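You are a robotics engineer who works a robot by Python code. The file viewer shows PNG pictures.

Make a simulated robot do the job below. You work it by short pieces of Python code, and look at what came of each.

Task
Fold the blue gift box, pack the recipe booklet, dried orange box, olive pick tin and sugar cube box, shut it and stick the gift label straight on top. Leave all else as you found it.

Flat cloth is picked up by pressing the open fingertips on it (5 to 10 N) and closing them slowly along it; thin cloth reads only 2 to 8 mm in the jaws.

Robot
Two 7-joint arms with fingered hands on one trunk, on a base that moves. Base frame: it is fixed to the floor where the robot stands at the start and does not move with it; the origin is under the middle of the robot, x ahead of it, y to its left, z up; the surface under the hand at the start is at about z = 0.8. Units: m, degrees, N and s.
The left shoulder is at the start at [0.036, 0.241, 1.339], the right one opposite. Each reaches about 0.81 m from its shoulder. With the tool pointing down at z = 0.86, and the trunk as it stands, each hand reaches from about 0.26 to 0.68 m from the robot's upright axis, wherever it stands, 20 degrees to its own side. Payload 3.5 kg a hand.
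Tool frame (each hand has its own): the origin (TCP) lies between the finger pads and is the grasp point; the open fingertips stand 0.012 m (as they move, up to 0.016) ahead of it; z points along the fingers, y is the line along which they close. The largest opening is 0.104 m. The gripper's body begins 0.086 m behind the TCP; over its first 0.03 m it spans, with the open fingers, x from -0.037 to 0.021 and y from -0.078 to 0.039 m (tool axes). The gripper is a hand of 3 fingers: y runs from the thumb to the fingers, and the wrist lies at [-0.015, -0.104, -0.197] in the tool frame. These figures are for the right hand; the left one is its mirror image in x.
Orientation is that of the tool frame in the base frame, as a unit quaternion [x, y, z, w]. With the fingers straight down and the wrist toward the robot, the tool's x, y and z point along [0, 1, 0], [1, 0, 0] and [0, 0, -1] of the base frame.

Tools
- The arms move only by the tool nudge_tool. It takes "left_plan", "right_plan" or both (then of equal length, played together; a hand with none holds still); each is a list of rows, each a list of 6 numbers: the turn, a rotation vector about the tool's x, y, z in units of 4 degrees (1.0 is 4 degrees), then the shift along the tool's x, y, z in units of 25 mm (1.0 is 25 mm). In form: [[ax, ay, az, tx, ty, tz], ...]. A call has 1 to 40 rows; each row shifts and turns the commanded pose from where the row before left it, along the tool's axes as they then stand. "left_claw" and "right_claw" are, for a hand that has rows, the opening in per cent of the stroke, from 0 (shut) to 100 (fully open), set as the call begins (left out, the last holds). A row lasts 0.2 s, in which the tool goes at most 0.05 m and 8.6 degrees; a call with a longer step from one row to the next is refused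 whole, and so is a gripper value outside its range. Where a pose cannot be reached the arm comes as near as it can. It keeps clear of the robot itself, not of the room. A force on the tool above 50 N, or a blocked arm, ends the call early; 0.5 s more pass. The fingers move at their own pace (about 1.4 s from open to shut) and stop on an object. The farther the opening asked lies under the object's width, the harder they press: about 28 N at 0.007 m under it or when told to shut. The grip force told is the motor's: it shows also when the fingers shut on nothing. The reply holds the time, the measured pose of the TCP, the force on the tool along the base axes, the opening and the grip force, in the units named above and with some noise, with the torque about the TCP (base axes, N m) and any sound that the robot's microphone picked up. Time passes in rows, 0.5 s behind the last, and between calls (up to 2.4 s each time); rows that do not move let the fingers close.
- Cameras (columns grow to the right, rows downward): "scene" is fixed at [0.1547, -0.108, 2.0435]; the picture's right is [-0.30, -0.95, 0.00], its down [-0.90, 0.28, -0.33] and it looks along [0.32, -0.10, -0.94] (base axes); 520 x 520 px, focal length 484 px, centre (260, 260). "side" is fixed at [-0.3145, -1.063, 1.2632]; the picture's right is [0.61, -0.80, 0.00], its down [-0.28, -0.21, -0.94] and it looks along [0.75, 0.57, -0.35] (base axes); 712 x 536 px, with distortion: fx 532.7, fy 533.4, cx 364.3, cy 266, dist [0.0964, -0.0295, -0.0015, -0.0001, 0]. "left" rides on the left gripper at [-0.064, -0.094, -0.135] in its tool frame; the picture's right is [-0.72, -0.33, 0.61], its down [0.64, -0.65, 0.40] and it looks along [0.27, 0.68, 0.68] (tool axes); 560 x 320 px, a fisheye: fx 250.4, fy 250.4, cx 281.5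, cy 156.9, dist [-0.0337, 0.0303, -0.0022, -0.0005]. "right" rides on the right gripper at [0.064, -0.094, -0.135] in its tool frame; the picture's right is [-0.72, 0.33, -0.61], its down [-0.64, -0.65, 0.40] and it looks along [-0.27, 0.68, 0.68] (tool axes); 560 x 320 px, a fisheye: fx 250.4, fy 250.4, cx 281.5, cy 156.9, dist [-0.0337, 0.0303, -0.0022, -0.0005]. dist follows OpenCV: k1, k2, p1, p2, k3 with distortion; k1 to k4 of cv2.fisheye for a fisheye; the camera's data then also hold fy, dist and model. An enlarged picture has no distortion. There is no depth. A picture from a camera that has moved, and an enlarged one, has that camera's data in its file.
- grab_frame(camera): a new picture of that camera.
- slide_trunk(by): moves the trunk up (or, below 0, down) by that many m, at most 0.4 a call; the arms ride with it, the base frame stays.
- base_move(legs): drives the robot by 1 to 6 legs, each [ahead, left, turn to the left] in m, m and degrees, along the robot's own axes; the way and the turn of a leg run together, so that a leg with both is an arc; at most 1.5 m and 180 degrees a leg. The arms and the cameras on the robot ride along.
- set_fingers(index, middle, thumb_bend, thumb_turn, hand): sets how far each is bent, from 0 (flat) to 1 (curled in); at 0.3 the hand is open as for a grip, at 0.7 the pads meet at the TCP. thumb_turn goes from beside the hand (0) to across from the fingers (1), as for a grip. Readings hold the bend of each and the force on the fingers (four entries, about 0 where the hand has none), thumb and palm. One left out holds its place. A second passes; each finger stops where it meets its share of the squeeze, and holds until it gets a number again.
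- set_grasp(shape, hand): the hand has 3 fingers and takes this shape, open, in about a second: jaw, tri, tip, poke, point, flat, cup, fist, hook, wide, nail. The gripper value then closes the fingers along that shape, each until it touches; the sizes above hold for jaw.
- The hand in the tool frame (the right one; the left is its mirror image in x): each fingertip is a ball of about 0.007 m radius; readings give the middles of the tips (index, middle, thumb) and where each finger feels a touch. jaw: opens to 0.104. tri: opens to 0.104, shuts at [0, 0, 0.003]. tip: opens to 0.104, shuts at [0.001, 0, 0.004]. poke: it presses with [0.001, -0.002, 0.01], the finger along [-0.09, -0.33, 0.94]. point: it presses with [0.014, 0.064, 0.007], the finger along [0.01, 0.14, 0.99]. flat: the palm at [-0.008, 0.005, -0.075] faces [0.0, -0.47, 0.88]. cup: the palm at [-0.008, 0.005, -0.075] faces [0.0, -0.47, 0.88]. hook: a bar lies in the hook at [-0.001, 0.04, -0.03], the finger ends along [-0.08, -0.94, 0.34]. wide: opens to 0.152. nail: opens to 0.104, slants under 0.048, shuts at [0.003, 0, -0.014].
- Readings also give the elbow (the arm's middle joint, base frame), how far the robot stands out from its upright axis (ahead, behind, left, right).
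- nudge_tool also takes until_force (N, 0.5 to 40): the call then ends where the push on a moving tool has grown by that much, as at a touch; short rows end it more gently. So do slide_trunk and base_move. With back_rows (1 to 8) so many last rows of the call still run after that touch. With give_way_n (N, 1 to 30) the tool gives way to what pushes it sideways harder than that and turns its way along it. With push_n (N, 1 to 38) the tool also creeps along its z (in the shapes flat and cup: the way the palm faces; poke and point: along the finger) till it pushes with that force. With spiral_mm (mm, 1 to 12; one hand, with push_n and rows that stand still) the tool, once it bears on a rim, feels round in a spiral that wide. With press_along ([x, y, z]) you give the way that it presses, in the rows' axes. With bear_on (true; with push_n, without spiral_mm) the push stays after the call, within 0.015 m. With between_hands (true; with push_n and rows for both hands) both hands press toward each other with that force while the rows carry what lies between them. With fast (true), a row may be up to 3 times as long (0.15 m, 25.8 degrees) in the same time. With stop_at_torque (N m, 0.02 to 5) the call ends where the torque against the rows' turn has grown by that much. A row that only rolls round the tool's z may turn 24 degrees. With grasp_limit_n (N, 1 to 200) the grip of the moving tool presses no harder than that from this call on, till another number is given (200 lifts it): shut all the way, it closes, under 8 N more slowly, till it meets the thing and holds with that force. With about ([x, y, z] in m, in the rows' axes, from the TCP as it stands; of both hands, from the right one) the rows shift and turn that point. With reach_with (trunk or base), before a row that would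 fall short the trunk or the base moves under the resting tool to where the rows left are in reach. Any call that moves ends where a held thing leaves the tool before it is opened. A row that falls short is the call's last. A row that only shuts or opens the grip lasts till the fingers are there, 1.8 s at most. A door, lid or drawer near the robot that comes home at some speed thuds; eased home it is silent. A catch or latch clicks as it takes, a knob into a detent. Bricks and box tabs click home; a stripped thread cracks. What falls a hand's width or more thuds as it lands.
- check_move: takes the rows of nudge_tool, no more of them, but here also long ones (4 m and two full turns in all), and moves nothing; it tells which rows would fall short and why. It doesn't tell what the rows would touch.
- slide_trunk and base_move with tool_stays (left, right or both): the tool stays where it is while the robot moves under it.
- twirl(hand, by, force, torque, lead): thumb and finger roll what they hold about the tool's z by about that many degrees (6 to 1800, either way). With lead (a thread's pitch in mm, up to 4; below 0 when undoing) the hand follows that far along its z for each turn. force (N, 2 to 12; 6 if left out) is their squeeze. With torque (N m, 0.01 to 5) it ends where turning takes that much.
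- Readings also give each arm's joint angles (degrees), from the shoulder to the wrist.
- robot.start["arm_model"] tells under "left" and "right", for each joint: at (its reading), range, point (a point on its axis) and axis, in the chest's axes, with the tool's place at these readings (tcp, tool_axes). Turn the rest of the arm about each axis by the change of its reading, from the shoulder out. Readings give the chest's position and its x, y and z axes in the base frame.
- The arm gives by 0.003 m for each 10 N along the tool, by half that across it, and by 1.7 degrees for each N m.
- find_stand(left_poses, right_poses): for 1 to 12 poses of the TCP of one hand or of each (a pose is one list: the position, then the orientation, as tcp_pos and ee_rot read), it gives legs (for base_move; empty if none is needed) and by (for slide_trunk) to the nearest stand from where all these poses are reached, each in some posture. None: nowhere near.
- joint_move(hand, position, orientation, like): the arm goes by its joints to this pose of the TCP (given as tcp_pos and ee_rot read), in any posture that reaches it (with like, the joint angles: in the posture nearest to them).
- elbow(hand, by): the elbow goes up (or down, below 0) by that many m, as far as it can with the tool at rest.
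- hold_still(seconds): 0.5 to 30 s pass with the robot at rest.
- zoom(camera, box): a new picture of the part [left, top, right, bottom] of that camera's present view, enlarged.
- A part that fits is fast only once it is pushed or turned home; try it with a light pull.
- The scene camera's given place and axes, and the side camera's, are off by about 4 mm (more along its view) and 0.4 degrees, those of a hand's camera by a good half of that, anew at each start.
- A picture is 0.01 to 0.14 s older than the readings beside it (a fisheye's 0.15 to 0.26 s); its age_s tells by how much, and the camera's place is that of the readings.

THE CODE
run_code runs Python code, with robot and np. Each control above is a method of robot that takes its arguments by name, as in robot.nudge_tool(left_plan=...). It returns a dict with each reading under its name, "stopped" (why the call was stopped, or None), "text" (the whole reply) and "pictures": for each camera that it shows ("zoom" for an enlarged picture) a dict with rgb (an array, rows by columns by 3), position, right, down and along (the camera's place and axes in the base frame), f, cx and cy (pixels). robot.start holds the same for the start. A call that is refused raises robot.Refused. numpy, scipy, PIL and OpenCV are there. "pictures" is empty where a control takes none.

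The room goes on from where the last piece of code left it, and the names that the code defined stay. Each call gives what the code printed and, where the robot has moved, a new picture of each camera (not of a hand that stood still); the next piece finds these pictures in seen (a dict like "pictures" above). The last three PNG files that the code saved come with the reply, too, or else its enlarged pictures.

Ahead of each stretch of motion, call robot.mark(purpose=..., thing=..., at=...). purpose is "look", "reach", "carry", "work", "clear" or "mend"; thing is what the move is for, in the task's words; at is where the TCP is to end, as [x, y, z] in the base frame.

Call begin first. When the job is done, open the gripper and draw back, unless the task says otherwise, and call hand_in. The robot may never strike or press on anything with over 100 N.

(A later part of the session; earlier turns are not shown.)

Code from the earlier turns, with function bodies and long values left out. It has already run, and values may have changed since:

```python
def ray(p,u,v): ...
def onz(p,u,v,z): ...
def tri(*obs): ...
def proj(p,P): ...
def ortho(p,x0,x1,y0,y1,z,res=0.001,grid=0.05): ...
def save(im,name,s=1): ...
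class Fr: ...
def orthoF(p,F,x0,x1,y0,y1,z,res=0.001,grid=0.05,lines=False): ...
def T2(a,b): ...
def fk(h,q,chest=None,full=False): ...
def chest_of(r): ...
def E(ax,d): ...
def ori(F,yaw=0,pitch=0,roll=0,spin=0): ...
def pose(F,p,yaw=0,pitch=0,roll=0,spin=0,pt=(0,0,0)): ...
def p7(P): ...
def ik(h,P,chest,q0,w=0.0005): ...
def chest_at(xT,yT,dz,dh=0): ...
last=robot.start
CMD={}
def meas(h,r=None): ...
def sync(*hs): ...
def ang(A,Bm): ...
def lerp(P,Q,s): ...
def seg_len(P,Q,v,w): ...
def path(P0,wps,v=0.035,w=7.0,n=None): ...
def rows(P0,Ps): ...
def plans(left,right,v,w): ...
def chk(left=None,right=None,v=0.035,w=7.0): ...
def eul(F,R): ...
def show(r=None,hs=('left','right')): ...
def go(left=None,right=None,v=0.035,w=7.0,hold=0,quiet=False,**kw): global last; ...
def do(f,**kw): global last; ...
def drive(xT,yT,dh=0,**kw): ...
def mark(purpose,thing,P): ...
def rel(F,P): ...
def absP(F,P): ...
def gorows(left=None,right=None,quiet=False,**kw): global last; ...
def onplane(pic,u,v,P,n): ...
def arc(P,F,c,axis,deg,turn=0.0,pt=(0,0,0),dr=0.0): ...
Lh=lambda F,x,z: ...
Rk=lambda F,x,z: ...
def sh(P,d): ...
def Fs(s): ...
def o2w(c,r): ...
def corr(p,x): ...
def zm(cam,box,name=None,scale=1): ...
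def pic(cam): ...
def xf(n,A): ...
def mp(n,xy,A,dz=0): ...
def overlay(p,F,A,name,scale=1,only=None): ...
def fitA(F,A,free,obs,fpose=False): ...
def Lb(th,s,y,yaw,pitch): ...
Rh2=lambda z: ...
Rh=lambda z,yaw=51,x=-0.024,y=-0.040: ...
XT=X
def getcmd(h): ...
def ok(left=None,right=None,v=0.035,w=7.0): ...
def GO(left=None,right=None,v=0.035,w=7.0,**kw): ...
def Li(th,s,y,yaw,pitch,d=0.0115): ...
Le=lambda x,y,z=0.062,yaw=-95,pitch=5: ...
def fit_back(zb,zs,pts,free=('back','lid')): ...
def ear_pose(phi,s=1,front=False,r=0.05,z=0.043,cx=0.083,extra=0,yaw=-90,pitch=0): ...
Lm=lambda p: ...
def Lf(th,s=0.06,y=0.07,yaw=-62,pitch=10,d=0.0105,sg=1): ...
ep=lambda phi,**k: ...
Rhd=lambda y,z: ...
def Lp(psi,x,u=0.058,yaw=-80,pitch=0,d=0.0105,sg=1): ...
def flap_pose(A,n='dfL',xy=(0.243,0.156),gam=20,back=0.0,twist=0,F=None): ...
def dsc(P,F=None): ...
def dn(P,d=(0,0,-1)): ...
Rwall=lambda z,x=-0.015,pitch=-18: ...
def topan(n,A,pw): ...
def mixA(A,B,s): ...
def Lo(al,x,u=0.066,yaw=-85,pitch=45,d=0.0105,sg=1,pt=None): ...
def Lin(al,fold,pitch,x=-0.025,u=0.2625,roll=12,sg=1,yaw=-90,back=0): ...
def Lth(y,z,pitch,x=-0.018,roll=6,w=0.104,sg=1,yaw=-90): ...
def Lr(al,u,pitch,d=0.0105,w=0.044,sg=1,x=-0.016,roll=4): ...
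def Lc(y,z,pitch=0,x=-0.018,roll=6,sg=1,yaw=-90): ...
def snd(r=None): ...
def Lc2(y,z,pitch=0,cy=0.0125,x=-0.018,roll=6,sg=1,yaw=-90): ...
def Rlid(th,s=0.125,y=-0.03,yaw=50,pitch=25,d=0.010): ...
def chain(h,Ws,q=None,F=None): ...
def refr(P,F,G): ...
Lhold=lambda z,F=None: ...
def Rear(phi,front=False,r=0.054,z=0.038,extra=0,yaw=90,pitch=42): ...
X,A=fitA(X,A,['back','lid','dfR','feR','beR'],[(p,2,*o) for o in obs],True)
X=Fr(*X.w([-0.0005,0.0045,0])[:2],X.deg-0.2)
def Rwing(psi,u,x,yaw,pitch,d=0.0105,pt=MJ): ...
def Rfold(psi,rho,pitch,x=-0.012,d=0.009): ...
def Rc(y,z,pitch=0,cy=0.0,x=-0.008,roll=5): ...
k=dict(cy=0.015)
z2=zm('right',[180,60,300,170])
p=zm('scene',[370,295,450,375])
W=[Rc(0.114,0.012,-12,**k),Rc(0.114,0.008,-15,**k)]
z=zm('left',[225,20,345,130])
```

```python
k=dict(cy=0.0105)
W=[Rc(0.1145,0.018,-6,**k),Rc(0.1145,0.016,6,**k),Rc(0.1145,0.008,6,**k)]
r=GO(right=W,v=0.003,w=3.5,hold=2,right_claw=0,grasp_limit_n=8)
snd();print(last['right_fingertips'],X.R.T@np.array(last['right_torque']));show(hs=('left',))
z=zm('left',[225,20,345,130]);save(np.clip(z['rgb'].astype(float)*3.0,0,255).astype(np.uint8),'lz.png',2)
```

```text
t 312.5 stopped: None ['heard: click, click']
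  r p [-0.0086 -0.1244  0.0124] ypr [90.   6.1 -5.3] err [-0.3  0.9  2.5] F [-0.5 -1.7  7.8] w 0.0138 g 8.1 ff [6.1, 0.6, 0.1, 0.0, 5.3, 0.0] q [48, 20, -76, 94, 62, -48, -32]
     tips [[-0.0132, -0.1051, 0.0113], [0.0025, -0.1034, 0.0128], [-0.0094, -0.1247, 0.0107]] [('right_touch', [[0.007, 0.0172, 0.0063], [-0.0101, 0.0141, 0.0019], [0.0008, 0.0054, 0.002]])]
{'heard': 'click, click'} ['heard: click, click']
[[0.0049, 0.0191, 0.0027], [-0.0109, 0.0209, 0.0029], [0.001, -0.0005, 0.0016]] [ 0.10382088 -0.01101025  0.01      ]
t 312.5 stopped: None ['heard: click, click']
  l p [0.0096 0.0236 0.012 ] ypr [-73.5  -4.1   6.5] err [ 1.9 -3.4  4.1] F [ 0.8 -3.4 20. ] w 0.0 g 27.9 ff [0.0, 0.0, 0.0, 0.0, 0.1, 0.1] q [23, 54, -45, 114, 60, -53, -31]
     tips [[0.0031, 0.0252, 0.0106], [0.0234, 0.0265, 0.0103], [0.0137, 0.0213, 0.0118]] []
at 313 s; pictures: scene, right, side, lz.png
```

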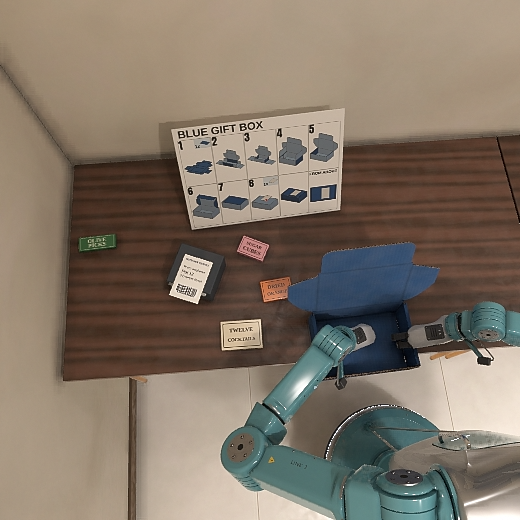

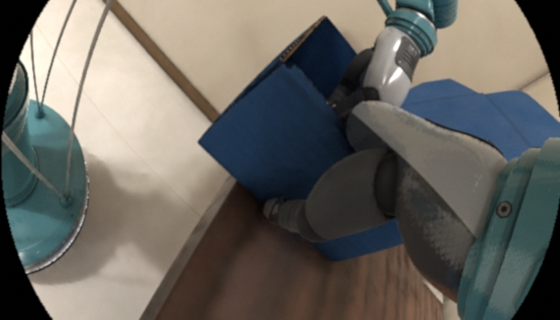

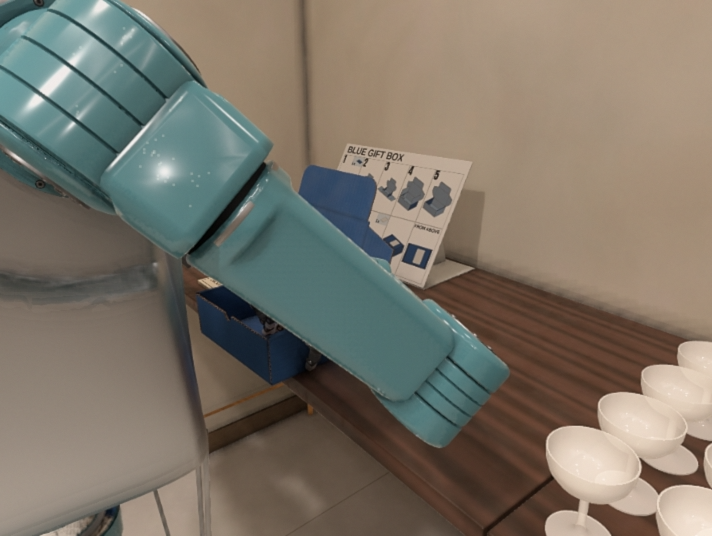

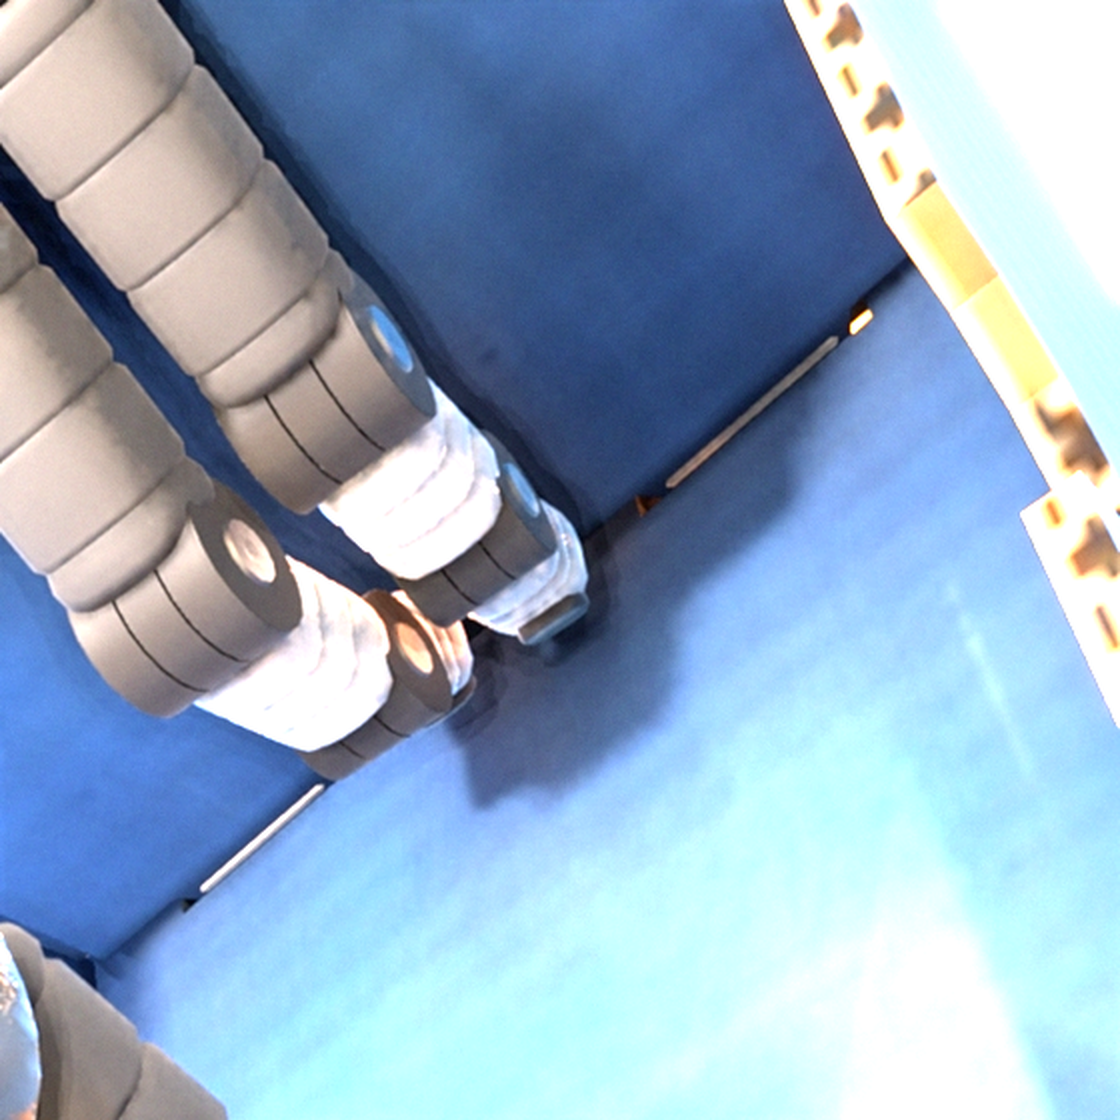

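```python
A.update(outR=90,spR=90,inR=90,feR=90,beR=90,back=87)
X4=Fr(*XT.w([0.065,0.14,0])[:2],XT.deg)
m=meas('right');Rup=(m[0]+[0,0,0.001],m[1]);Rt=refr(Rup,X,X4)
c=getcmd('left');CMD['left']=c;ml=meas('left')
LW=[(sh(c,[0,0,0.02]),0.012),sh(ml,[0,0,0.105]),pose(XT,[-0.01,0.36,0.15],-35,5)]
assert ok(left=LW) and ok(right=[Rup,Rt])
mark('clear','blue gift box',LW[-1])
r=GO(left=LW,right=[Rup],right_claw=0,grasp_limit_n=20)
if r['stopped']: r=GO(left=LW[1:])
do(robot.set_grasp,shape='jaw',hand='left');print(last['left_fingertips'])
mark('carry','blue gift box',Rt)
GO(right=[(Rt,0.015)]);snd()
p=zm('scene',[260,200,480,420],'s1.png',2)
```

```text
t 315.0 stopped: None []
  l p [0.012  0.1783 0.1524] ypr [-37.5   5.   -0.2] err [2.5 2.1 2.4] F [-0.8  0.6  0.5] w 0.0 g 20.4 ff [0.1, 0.0, 0.0, 0.1, 0.0, 0.1] q [11, 106, -39, 126, 93, -12, -11]
     tips [[0.0081, 0.176, 0.1505], [0.0221, 0.1847, 0.1487], [0.0168, 0.1789, 0.1524]] []
  r p [-0.0083 -0.1245  0.0125] ypr [89.9  5.9 -5.4] err [ 0.3 -0.1 -0.9] F [-1.4 -0.9  4. ] w 0.0128 g 19.6 ff [12.2, 4.8, 0.0, 0.0, 15.2, 0.0] q [48, 20, -76, 95, 62, -48, -32]
     tips [[-0.0142, -0.1052, 0.0113], [0.0031, -0.1043, 0.0127], [-0.0088, -0.1248, 0.0113]] [('right_touch', [[0.0061, 0.0151, 0.004], [-0.0108, 0.0148, 0.0017], [0.0015, 0.0051, 0.0026]])]
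[[-0.0064, 0.0561, 0.0042], [0.0111, 0.0576, 0.0043], [-0.0007, -0.0555, 0.0028]]
t 317.8 stopped: None []
  r p [ 0.0621 -0.1704  0.0131] ypr [87.3  6.4 -5.6] err [ 2.2  0.5 -0.3] F [-1.9  2.3  4.1] w 0.0129 g 19.5 ff [14.4, 6.0, 0.1, 0.0, 14.3, 0.0] q [52, 21, -72, 83, 76, -48, -47]
     tips [[0.0571, -0.1508, 0.0121], [0.0743, -0.1499, 0.014], [0.0611, -0.1698, 0.0117]] [('right_touch', [[0.0067, 0.0159, 0.0048], [-0.0108, 0.0157, 0.0023], [0.0011, 0.0069, 0.0009]])]
{} []
at 318 s; pictures: scene, right, left, side, s1.png
```

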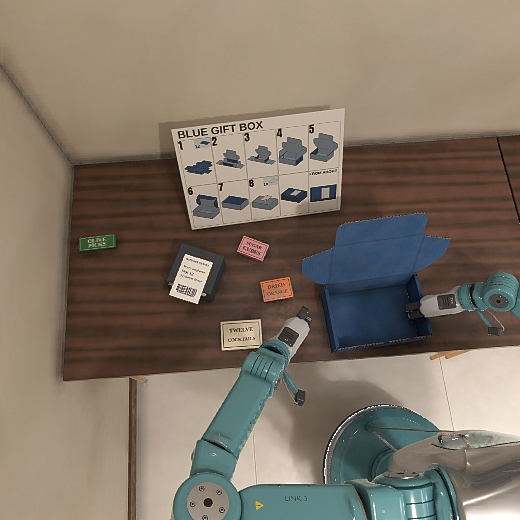

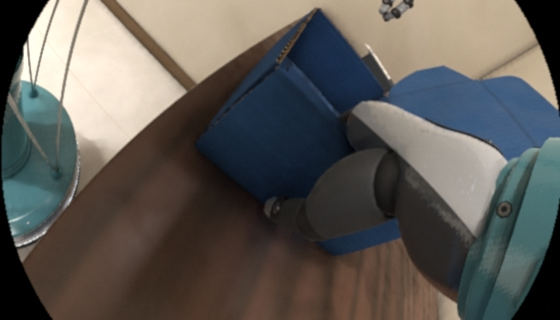

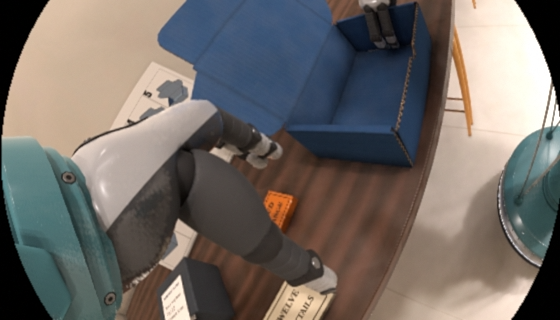

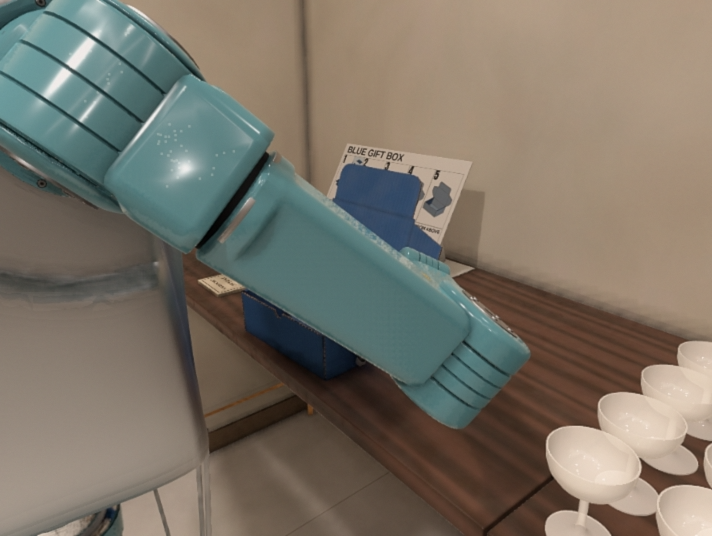

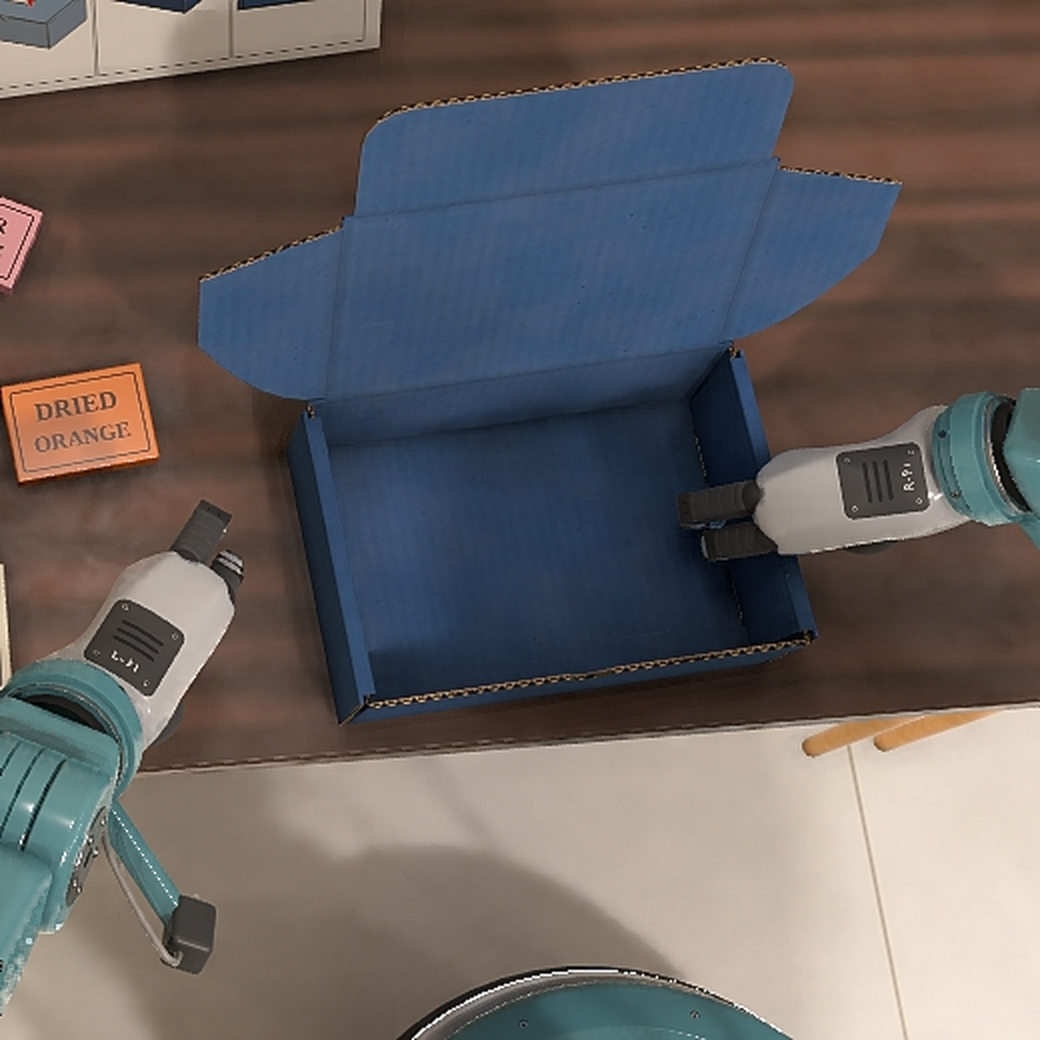

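```python
obs=[('base',(-0.078,0.1205),(339,723)),('base',(0.078,0.1205),(289,453)),('lid',(0.309,0.1085),(343,217)),('lid',(0.309,-0.1085),(777,158)),('dfR',(0.2775,-0.179),(900,183)),('dfL',(0.2775,0.179),(201,279)),
('back',(0.157,-0.1165),(733,344)),('back',(0.157,0.1165),(309,404)),('front',(-0.158,0.1165),(366,707)),('front',(-0.158,-0.1165),(809,639))]
X,A=fitA(X4,A,['front','back','lid','dfL','dfR'],[(p,2,*o) for o in obs],True);FR=X
print(XT.l(X.o),X.deg-XT.deg);show()
pb=zm('scene',[210,305,270,365],'b.png',2)
po=zm('scene',[230,228,300,308],'o.png',2)
pv=zm('scene',[68,213,128,273],'v.png',2)
```

```text
{'front': np.float64(88.7), 'back': np.float64(86.4), 'lid': np.float64(-16.6), 'dfL': np.float64(1.1), 'dfR': np.float64(0.5)} [-7.6  1.7  3.8] res mm [1.2 1.8 0.2 0.4 0.7 0.7 0.7 0.2 1.8 0.9]
[0.05740697 0.14169508 0.        ] 3.7687773385233836
t 317.8 stopped: None []
  l p [-0.0506  0.2243  0.152 ] ypr [-38.7   5.1  -0.4] err [2.3 2.  2. ] F [0.5 0.3 0.7] w 0.103 g 0.0 ff [0.0, 0.0, 0.0, 0.0, 0.0, 0.0] q [11, 106, -39, 126, 93, -12, -11]
     tips [[-0.0121, 0.1852, 0.1524], [0.0021, 0.1954, 0.1536], [-0.0958, 0.2608, 0.1443]] []
  r p [-0.0071 -0.1253  0.0131] ypr [86.1  6.4 -5.6] err [ 2.2  0.4 -0.3] F [-1.8  2.3  4.1] w 0.0129 g 19.5 ff [14.4, 6.0, 0.1, 0.0, 14.3, 0.0] q [52, 21, -72, 83, 76, -48, -47]
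     tips [[-0.0118, -0.1056, 0.0121], [0.0055, -0.105, 0.014], [-0.0081, -0.1247, 0.0117]] [('right_touch', [[0.0067, 0.0159, 0.0048], [-0.0108, 0.0157, 0.0023], [0.0011, 0.0069, 0.0009]])]
at 318 s; pictures: b.png, o.png, v.png
```

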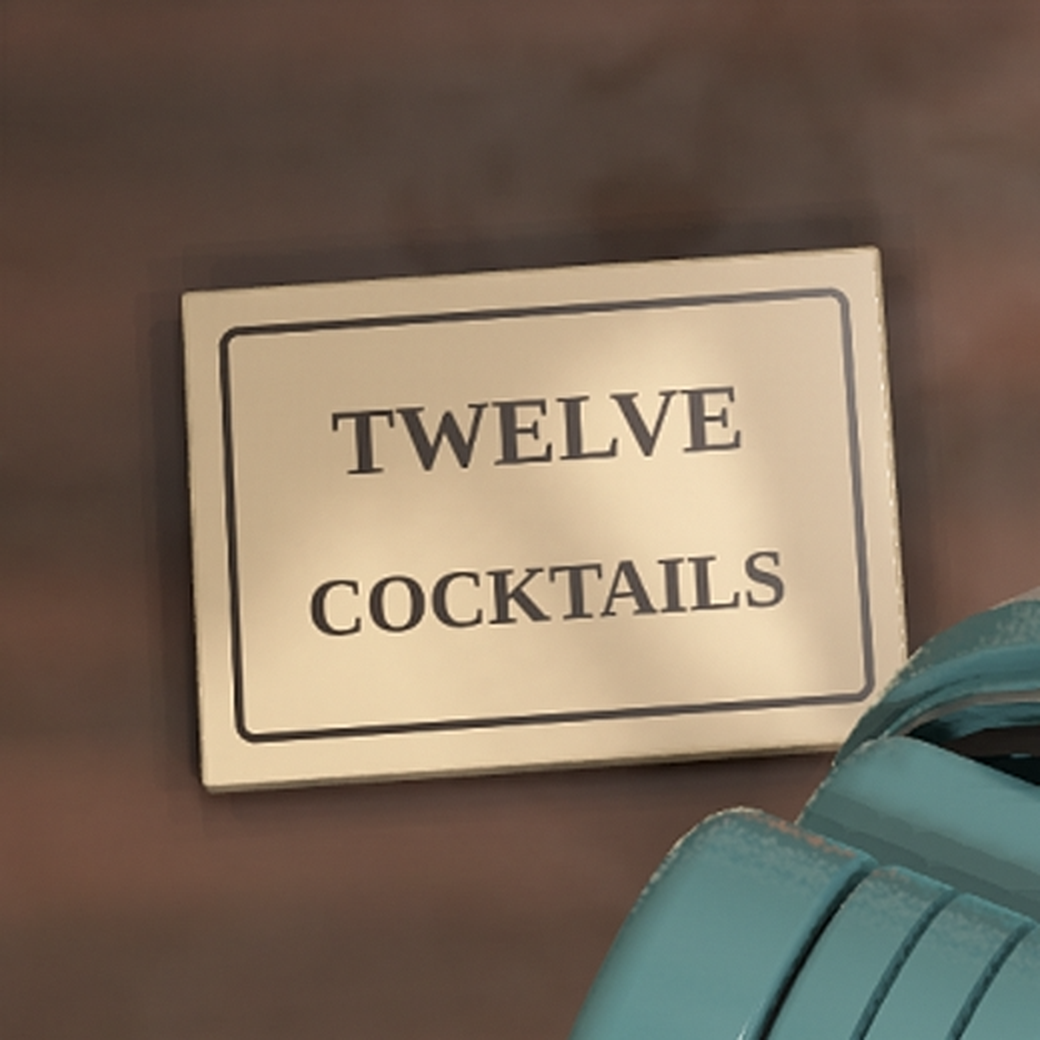

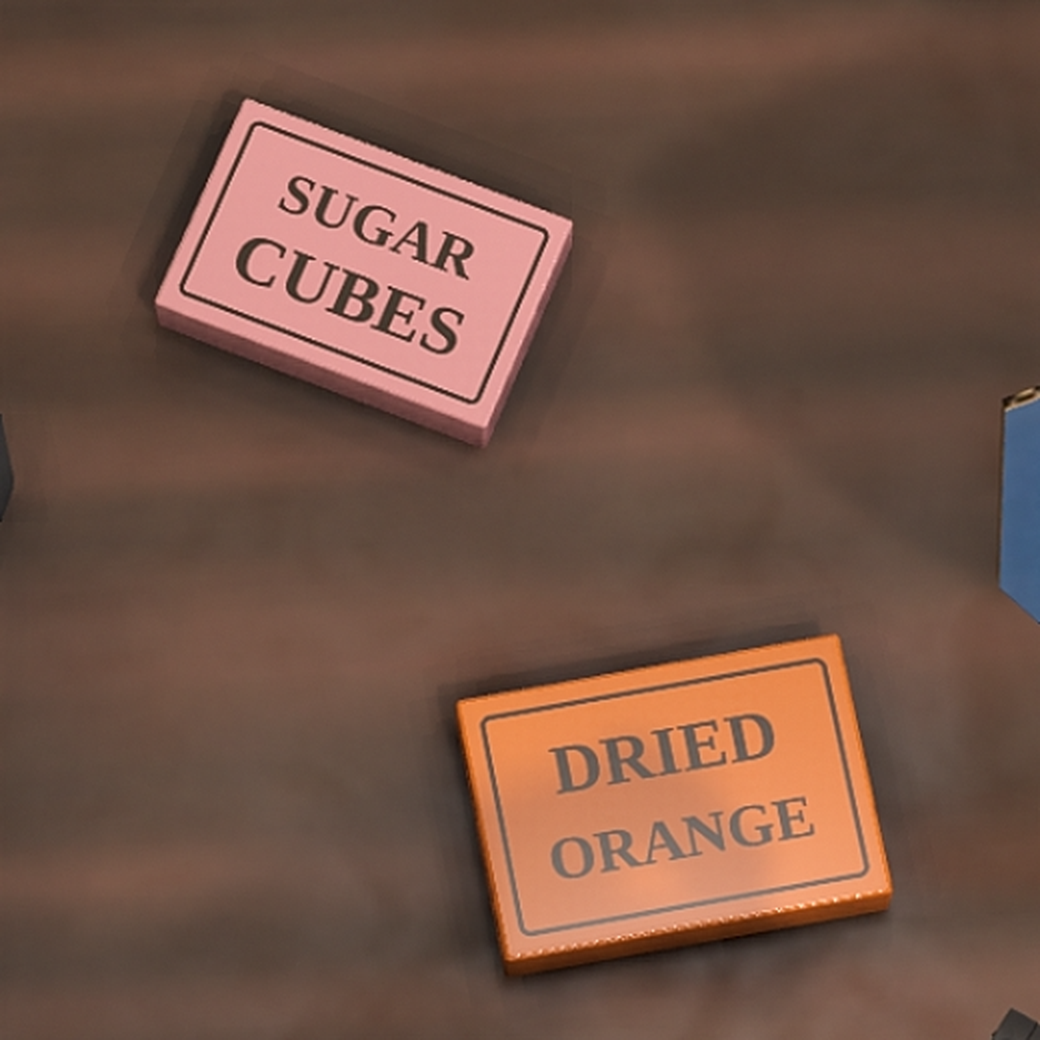

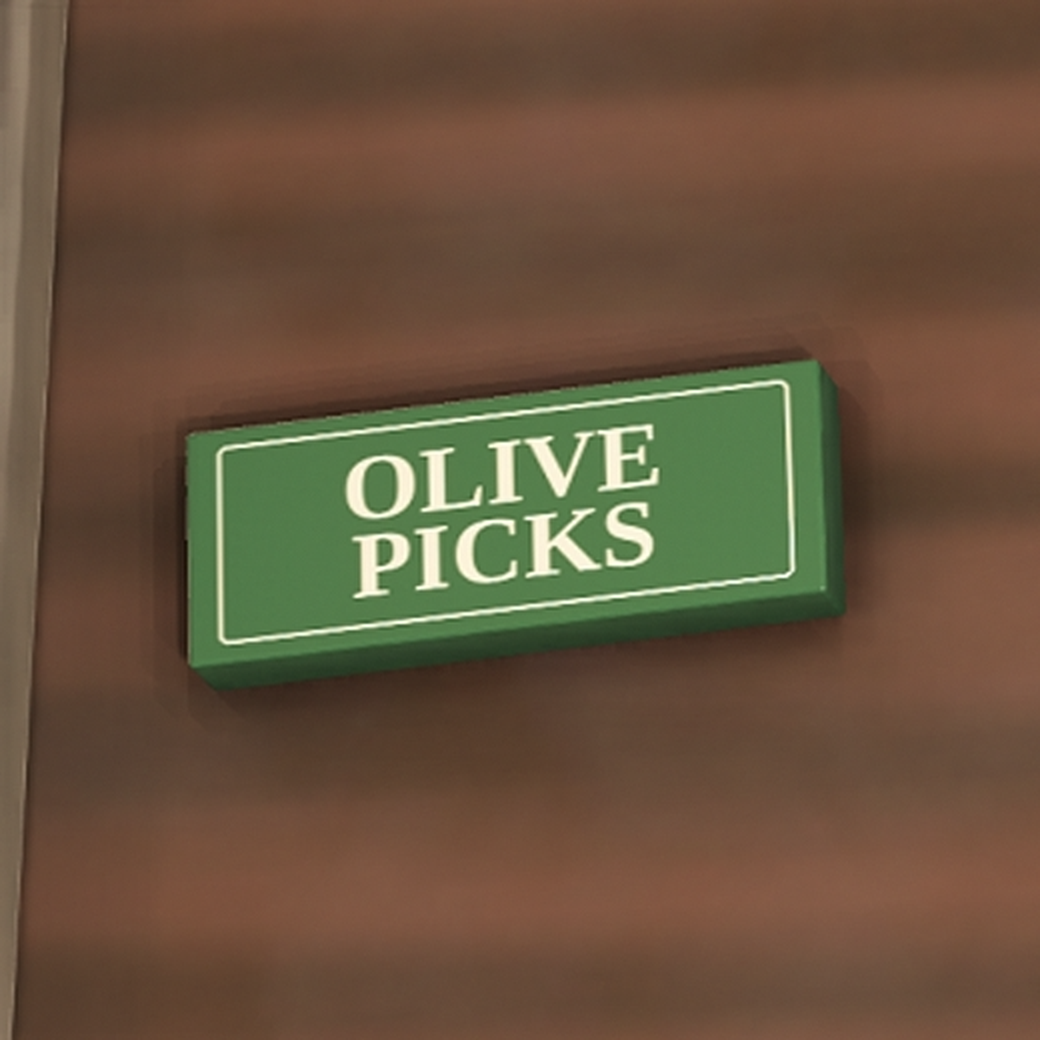

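```python
def item(p,uv,bot=None,h=None):
    if bot:
        (ut,vt),(ub,vb)=bot;b=onz(p,ub/2,vb/2,0.799);o,d=ray(p,ut/2,vt/2);t=((b-o)[:2]@d[:2])/(d[:2]@d[:2]);h=(o+d*t)[2]-0.799
    C=np.array([onz(p,u/2,v/2,0.799+h) for u,v in uv]) # TL,TR,BR,BL
    e=(C[0]-C[1]+C[3]-C[2])/2;f=(C[0]-C[3]+C[1]-C[2])/2
    F=Fr(*C.mean(0)[:2],np.degrees(np.arctan2(e[1],e[0]))-90)
    print('XT',XT.l(C.mean(0)).round(4),'yaw',round(F.deg-XT.deg,1),'size',np.linalg.norm(e).round(4),np.linalg.norm(f).round(4),'h',round(h,4));return F,h
IB,hB=item(pb,[(182,294),(877,246),(911,740),(203,786)],((203,786),(205,795)))
IO,hO=item(po,[(457,703),(838,634),(891,891),(504,961)],((504,961),(506,977)))
IS,hS=item(po,[(247,99),(572,222),(487,426),(156,303)],((487,426),(486,447)))
IV,hV=item(pv,[(189,434),(818,359),(824,589),(190,664)],((824,589),(846,613)))
print('base in XT',XT.l([*last['robot x, y, heading'][:2],0.8]),last['robot x, y, heading'][2]-XT.deg, last['stands out'])
def chest_at(dx,dy,dz=0,dh=0):
    return dx,dy,dz,dh
ch=chest_of(last);print(ch)
```

```text
XT [0.0374 0.4861 0.0069] yaw -0.6 size 0.1056 0.0747 h 0.0079
XT [0.151  0.3835 0.0123] yaw 6.2 size 0.0807 0.0559 h 0.0133
XT [0.273  0.4381 0.0127] yaw -26.2 size 0.0751 0.0498 h 0.0137
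XT [0.3238 0.8678 0.0105] yaw 2.9 size 0.1004 0.0397 h 0.0115
base in XT [-0.38158863  0.01067032  0.        ] -1.1000000000000014 [0.495, 0.24, 0.605, 0.398]
(array([-0.1048, -0.5116,  1.2404]), array([[ 9.641e-01,  2.467e-01,  9.880e-02],
       [-2.454e-01,  9.691e-01, -2.510e-02],
       [-1.019e-01, -1.000e-04,  9.948e-01]]))
at 318 s; pictures: none, as the robot has not moved
```

```python
def chain2(h,Ws,dy=0,dx=0,q=None,dz=0,F=None,pr=True):
    F=F or XT;ch=chest_of(last);ch=(ch[0]+XT.R@[dx,dy,dz],ch[1]);q=q if q is not None else last[h+'_joint angles']
    for P in Ws:
        if isinstance(P[0],tuple):P=P[0]
        q,e,ea,pts=ik(h,P,ch,q)
        if pr: print('  ',F.l(P[0]).round(3),q.round(),round(e,4),round(ea,1),[F.l(np.array(t)).round(2).tolist() for t in pts[3:6:2]])
    return q
q0=[20,30,-30,100,20,-70,20]
for dy in(0,0.14,0.26,0.36):
    print('dy',dy)
    for nm,P in[('book',pose(IB,[0,0,0.01])),('over',pose(X,[0,0.037,0.13])),('inL',pose(X,[0,0.037,0.012])),('inR',pose(X,[0,-0.055,0.012])),('overR',pose(X,[0,-0.055,0.13])),('sugar',pose(IS,[0,0,0.01])),('olive',pose(IV,[0,-0.012,0.01]))]:
        print(nm,end='');chain2('left',[P],dy,q=q0)
```

```text
dy 0
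book   [0.037 0.486 0.01 ] [ -9.  48.  11.  96.  51. -50.  -3.] 0.0 0.0 [[-0.34, 0.47, 0.24], [-0.07, 0.5, 0.21]]
over   [0.055 0.179 0.13 ] [  22.   23.  -27.  129.    7. -101.   39.] 0.0 0.0 [[-0.22, 0.35, 0.17], [-0.05, 0.19, 0.33]]
inL   [0.055 0.179 0.012] [ 10.  22. -29. 115.  -2. -78.  40.] 0.0 0.0 [[-0.28, 0.34, 0.16], [-0.05, 0.19, 0.21]]
inR   [0.061 0.087 0.012] [ 20.  14. -44. 107.  -8. -83.  51.] 0.0 0.0 [[-0.23, 0.3, 0.16], [-0.04, 0.1, 0.21]]
overR   [0.061 0.087 0.13 ] [  33.   15.  -45.  121.    2. -106.   51.] 0.0 0.0 [[-0.17, 0.3, 0.19], [-0.04, 0.1, 0.33]]
sugar   [0.273 0.438 0.01 ] [ 65.  26. -18.  11.  66. -47. -67.] 0.0183 4.6 [[-0.07, 0.37, 0.32], [0.16, 0.48, 0.21]]
olive   [0.324 0.856 0.01 ] [ 59.  44.  -1.  11.  57. -21. -58.] 0.2009 28.2 [[-0.13, 0.45, 0.33], [0.05, 0.64, 0.23]]
dy 0.14
book   [0.037 0.486 0.01 ] [ -4.  43.  -7. 114.  26. -59.  25.] 0.0 0.0 [[-0.33, 0.59, 0.21], [-0.07, 0.5, 0.21]]
over   [0.055 0.179 0.13 ] [  40.   12.  -55.  116.    3. -107.   60.] 0.0 0.0 [[-0.14, 0.42, 0.2], [-0.05, 0.19, 0.33]]
inL   [0.055 0.179 0.012] [ 25.  10. -52. 102. -10. -86.  57.] 0.0 0.0 [[-0.21, 0.41, 0.16], [-0.05, 0.19, 0.21]]
inR   [0.061 0.087 0.012] [ 35.  -2. -63.  86.  -9. -87.  67.] 0.0 0.0 [[-0.17, 0.34, 0.18], [-0.04, 0.09, 0.21]]
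overR   [0.061 0.087 0.13 ] [  52.   -0.  -67.  100.    7. -106.   72.] 0.0 0.0 [[-0.1, 0.35, 0.24], [-0.04, 0.09, 0.33]]
sugar   [0.273 0.438 0.01 ] [ 56.  18. -18.  33.  49. -51. -41.] 0.0 0.0 [[-0.08, 0.46, 0.27], [0.19, 0.5, 0.21]]
olive   [0.324 0.856 0.01 ] [ 62.  38. -13.  11.  60. -24. -49.] 0.1265 20.3 [[-0.11, 0.56, 0.33], [0.09, 0.73, 0.22]]
dy 0.26
book   [0.037 0.486 0.01 ] [  4.  30. -23. 118.   7. -72.  35.] 0.0 0.0 [[-0.3, 0.65, 0.17], [-0.07, 0.5, 0.21]]
over   [0.055 0.179 0.13 ] [  54.   -4.  -70.   95.    8. -106.   75.] 0.0 0.0 [[-0.1, 0.45, 0.24], [-0.05, 0.19, 0.33]]
inL   [0.055 0.179 0.012] [ 36.  -7. -64.  81. -11. -87.  69.] 0.0 0.0 [[-0.17, 0.44, 0.19], [-0.05, 0.19, 0.21]]
inR   [0.061 0.087 0.012] [ 53. -23. -83.  52.   8. -79.  86.] 0.0 0.0 [[-0.13, 0.36, 0.26], [-0.04, 0.1, 0.21]]
overR   [0.061 0.087 0.13 ] [ 56. -23. -69.  70.   3. -98.  74.] 0.0 0.0 [[-0.12, 0.36, 0.27], [-0.04, 0.1, 0.33]]
sugar   [0.273 0.438 0.01 ] [ 54.  10. -28.  43.  39. -50. -19.] 0.0 0.0 [[-0.09, 0.54, 0.26], [0.19, 0.5, 0.21]]
olive   [0.324 0.856 0.01 ] [ 64.  32. -19.  11.  56. -27. -39.] 0.0755 13.4 [[-0.09, 0.65, 0.32], [0.13, 0.79, 0.22]]
dy 0.36
book   [0.037 0.486 0.01 ] [ 12.  19. -37. 115.  -5. -79.  42.] 0.0 0.0 [[-0.27, 0.69, 0.15], [-0.07, 0.5, 0.21]]
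over   [0.055 0.179 0.13 ] [ 60. -23. -74.  68.  10. -98.  80.] 0.0 0.0 [[-0.11, 0.46, 0.29], [-0.05, 0.19, 0.33]]
inL   [0.055 0.179 0.012] [ 57. -23. -90.  53.  14. -78.  90.] 0.0026 0.8 [[-0.12, 0.46, 0.27], [-0.05, 0.19, 0.21]]
inR   [0.061 0.087 0.012] [ 56. -23. -90.  54.  12. -67.  93.] 0.0482 13.1 [[-0.12, 0.46, 0.27], [-0.06, 0.19, 0.21]]
overR   [0.061 0.087 0.13 ] [ 74. -23. -90.  65.  30. -79.  95.] 0.0386 11.6 [[-0.08, 0.46, 0.34], [-0.05, 0.18, 0.32]]
sugar   [0.273 0.438 0.01 ] [ 57.  -1. -32.  35.  30. -46.  -9.] 0.0 0.0 [[-0.07, 0.58, 0.27], [0.19, 0.5, 0.21]]
olive   [0.324 0.856 0.01 ] [ 66.  26. -30.  11.  57. -29. -27.] 0.0431 8.1 [[-0.07, 0.72, 0.32], [0.16, 0.83, 0.21]]
at 318 s; pictures: none, as the robot has not moved
```

```python
FR=X
w6=0.062;F6=np.array([-0.0025,w6/2+0.0075,0.004])
Rsp=lambda z,x=0.0:pose(X,[x,-0.113,z],90,3,0,pt=F6)
c=CMD['right']
RW=[(sh(c,[0,0,0.045]),0.025),sh(c,[0,0,0.095]),Rsp(0.104)]
LW=[pose(IB,[0,0,0.10],-8,1.3),pose(IB,[0,0,0.04],0,1.3)]
assert ok(left=LW,right=RW)
mark('reach','recipe booklet',LW[-1])
gorows(right=[c],right_claw=60,quiet=True)
GO(left=LW,right=RW,left_claw=90)
mark('work','blue gift box (press the right wall home)',Rsp(0.09))
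c=Rsp(0.0925)
gorows(right=[c]*7,push_n=18,press_along=dn(c));CMD['right']=getcmd('right');snd()
z=zm('right',[200,0,440,180]);save(np.clip(z['rgb'].astype(float)*2.5,0,255).astype(np.uint8),'rz.png',2)
zl=pic('left');save(zl['rgb'],'l.png',2)
p=zm('scene',[380,270,450,350]);save(np.clip(p['rgb'].astype(float)*2.0,0,255).astype(np.uint8),'sz.png',2)
```

```text
t 322.9 stopped: None []
  l p [0.002  0.3462 0.0401] ypr [-4.5  1.1  0.1] err [-0.6  1.2  0.1] F [-0.5  0.1 -0.3] w 0.092 g 0.0 ff [0.0, 0.1, 0.0, 0.0, 0.0, 0.0] q [9, 86, -40, 101, 48, -21, 41]
     tips [[0.0554, 0.3361, 0.0373], [0.0571, 0.3526, 0.0371], [-0.0525, 0.3505, 0.0359]] []
  r p [-0.0027 -0.1505  0.1047] ypr [89.7  2.9  0. ] err [-0.2  1.1 -1.3] F [-0.3 -0.1  0.3] w 0.064 g 0.0 ff [0.0, 0.0, 0.0, 0.0, 0.0, 0.0] q [62, 24, -67, 88, 85, -64, -43]
     tips [[-0.0087, -0.1123, 0.1028], [0.0085, -0.1113, 0.102], [-0.0028, -0.1892, 0.0997]] []
t 324.4 stopped: None []
  r p [ 0.0007 -0.1511  0.0892] ypr [89.8  4.5 -0.6] err [0. 0. 0.] F [-3.2 -1.3 17.4] w 0.0639 g 0.0 ff [0.2, 18.1, 0.0, 0.1, 0.1, 0.0] q [60, 23, -67, 86, 85, -62, -46]
     tips [[-0.0055, -0.1128, 0.0884], [0.0124, -0.1147, 0.0892], [0.0007, -0.1896, 0.083]] [('right_touch', [None, [-0.0081, 0.0352, 0.0116], None])]
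{} []
at 325 s; pictures: scene, right, left, side, rz.png, l.png, sz.png
```

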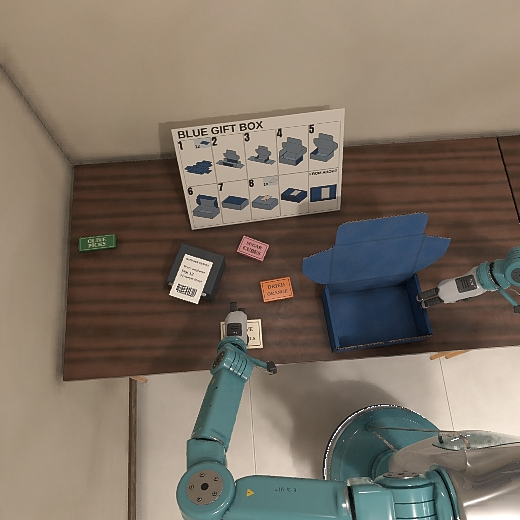

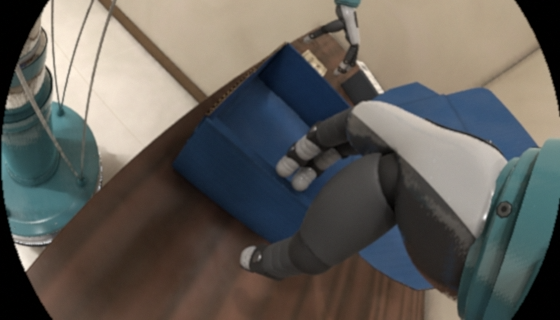

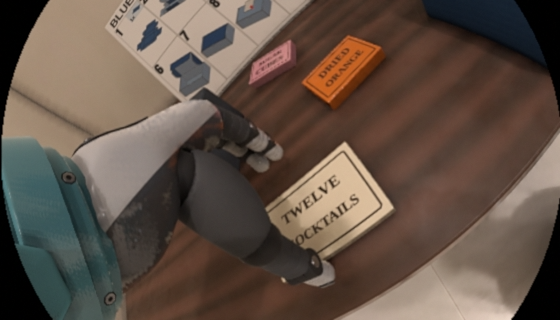

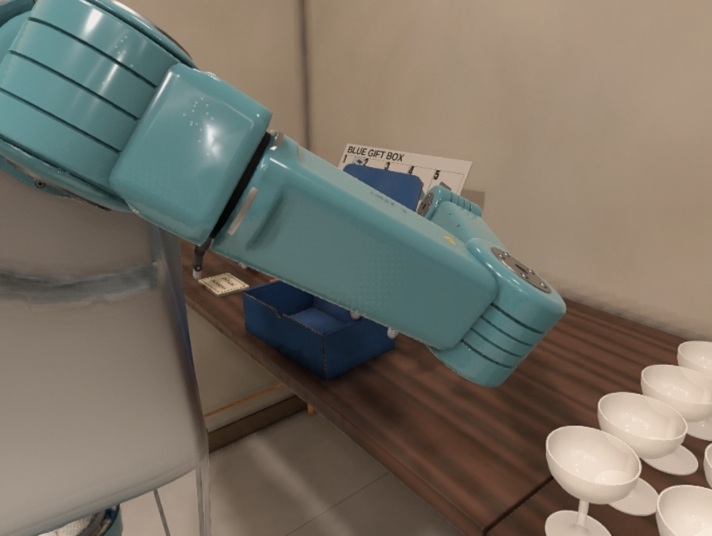

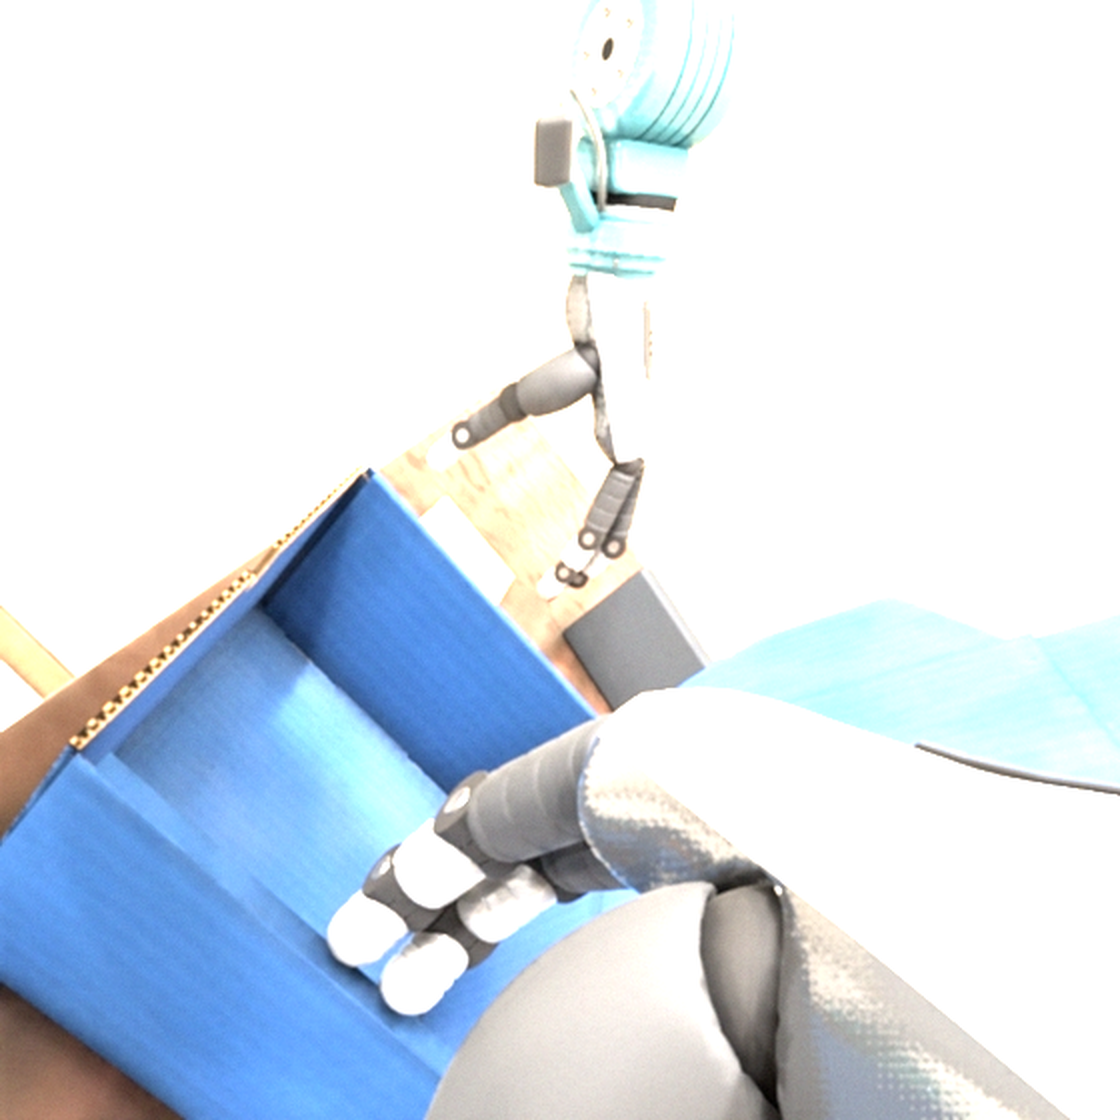

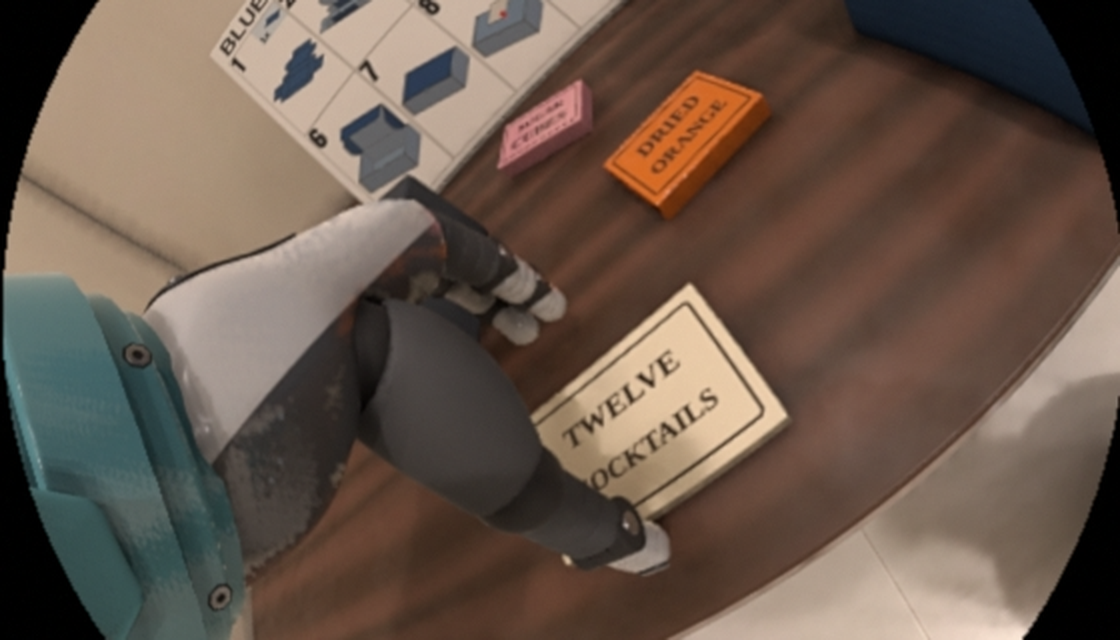

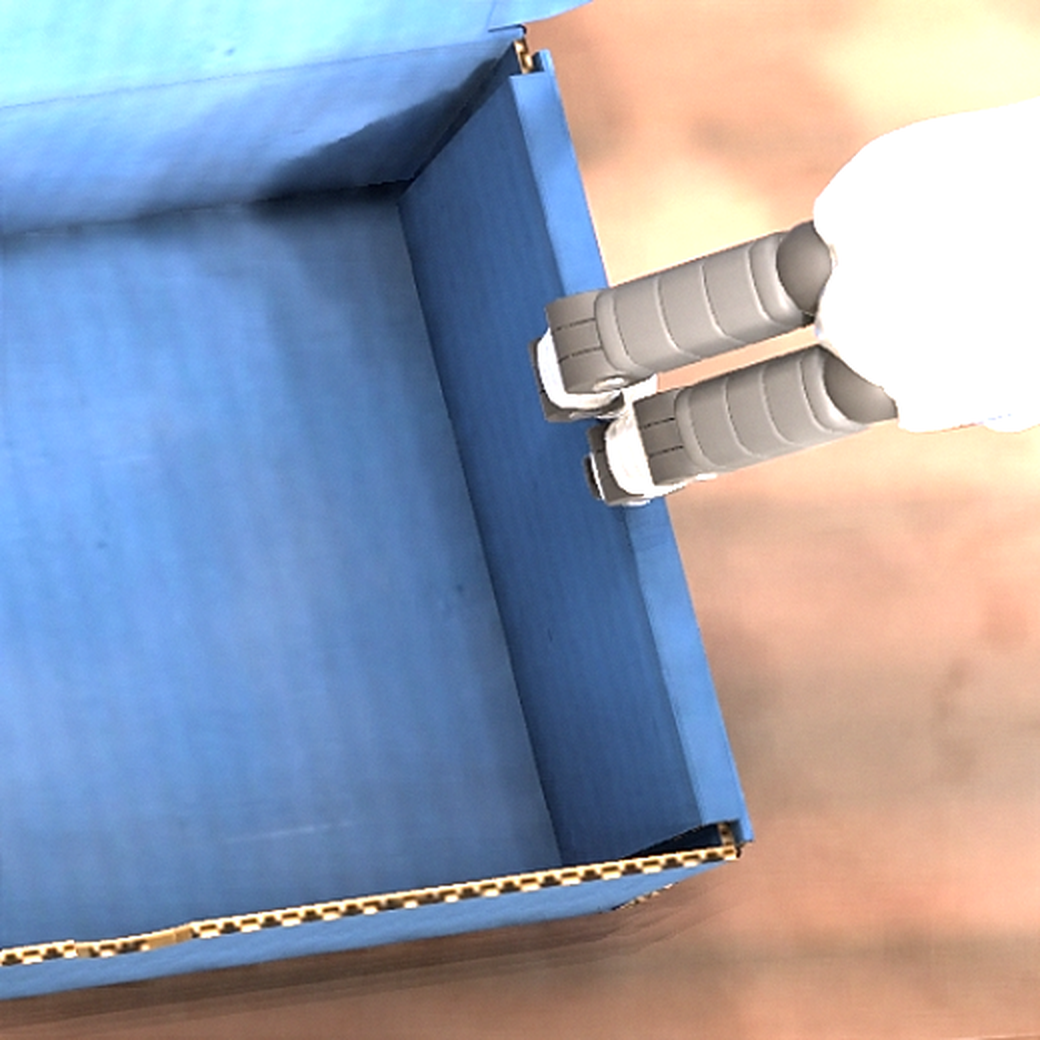

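```python
for uv in[(690,284),(791,421)]: print(IB.l(onz(zl,uv[0]/2,uv[1]/2,0.807)).round(4))
c=CMD['right'];Rrest=pose(X,[-0.02,-0.23,0.16],80,15)
G=pose(IB,[0,0,0.017],0,1.3)
mark('reach','recipe booklet',G)
GO(left=[(G,0.01)],right=[(sh(c,[0,0,0.025]),0.015),Rrest])
G=pose(IB,[0,0,0.012],0,1.3)
gorows(left=[G]*4,push_n=3);CMD['left']=getcmd('left')
```

```text
[ 0.0372 -0.0554  0.007 ]
[-0.0387 -0.0548  0.007 ]
t 326.6 stopped: None []
  l p [0.0043 0.345  0.0169] ypr [-4.5  1.2  0.1] err [ 1.6  0.  -0.1] F [ 0.7 -0.4  1.2] w 0.092 g 0.0 ff [0.1, 0.0, 0.0, 0.0, 0.1, 0.0] q [9, 82, -40, 97, 46, -21, 40]
     tips [[0.0576, 0.3349, 0.0142], [0.0593, 0.3514, 0.014], [-0.0503, 0.3494, 0.0126]] []
  r p [-0.019  -0.2308  0.1587] ypr [79.9 14.9  0.1] err [ 1.  -0.8 -1.3] F [-0.   0.7 -0.3] w 0.0645 g 0.0 ff [0.0, 0.0, 0.0, 0.1, 0.0, 0.0] q [53, 44, -55, 104, 95, -58, -43]
     tips [[-0.0186, -0.1924, 0.1648], [-0.0013, -0.1954, 0.1644], [-0.0254, -0.267, 0.1457]] []
t 327.7 stopped: None []
  l p [0.0043 0.3441 0.0108] ypr [-4.5  1.4  0.2] err [0. 0. 0.] F [-0.2 -0.   3.7] w 0.0916 g 0.1 ff [0.0, 1.5, 0.0, 0.1, 1.9, 0.0] q [9, 80, -40, 96, 45, -20, 39]
     tips [[0.0577, 0.334, 0.0083], [0.0594, 0.3505, 0.008], [-0.0502, 0.3485, 0.0064]] [('left_touch', [None, [0.0082, 0.0566, 0.0116], [0.0001, -0.0548, 0.0091]])]
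at 328 s; pictures: scene, right, left, side
```

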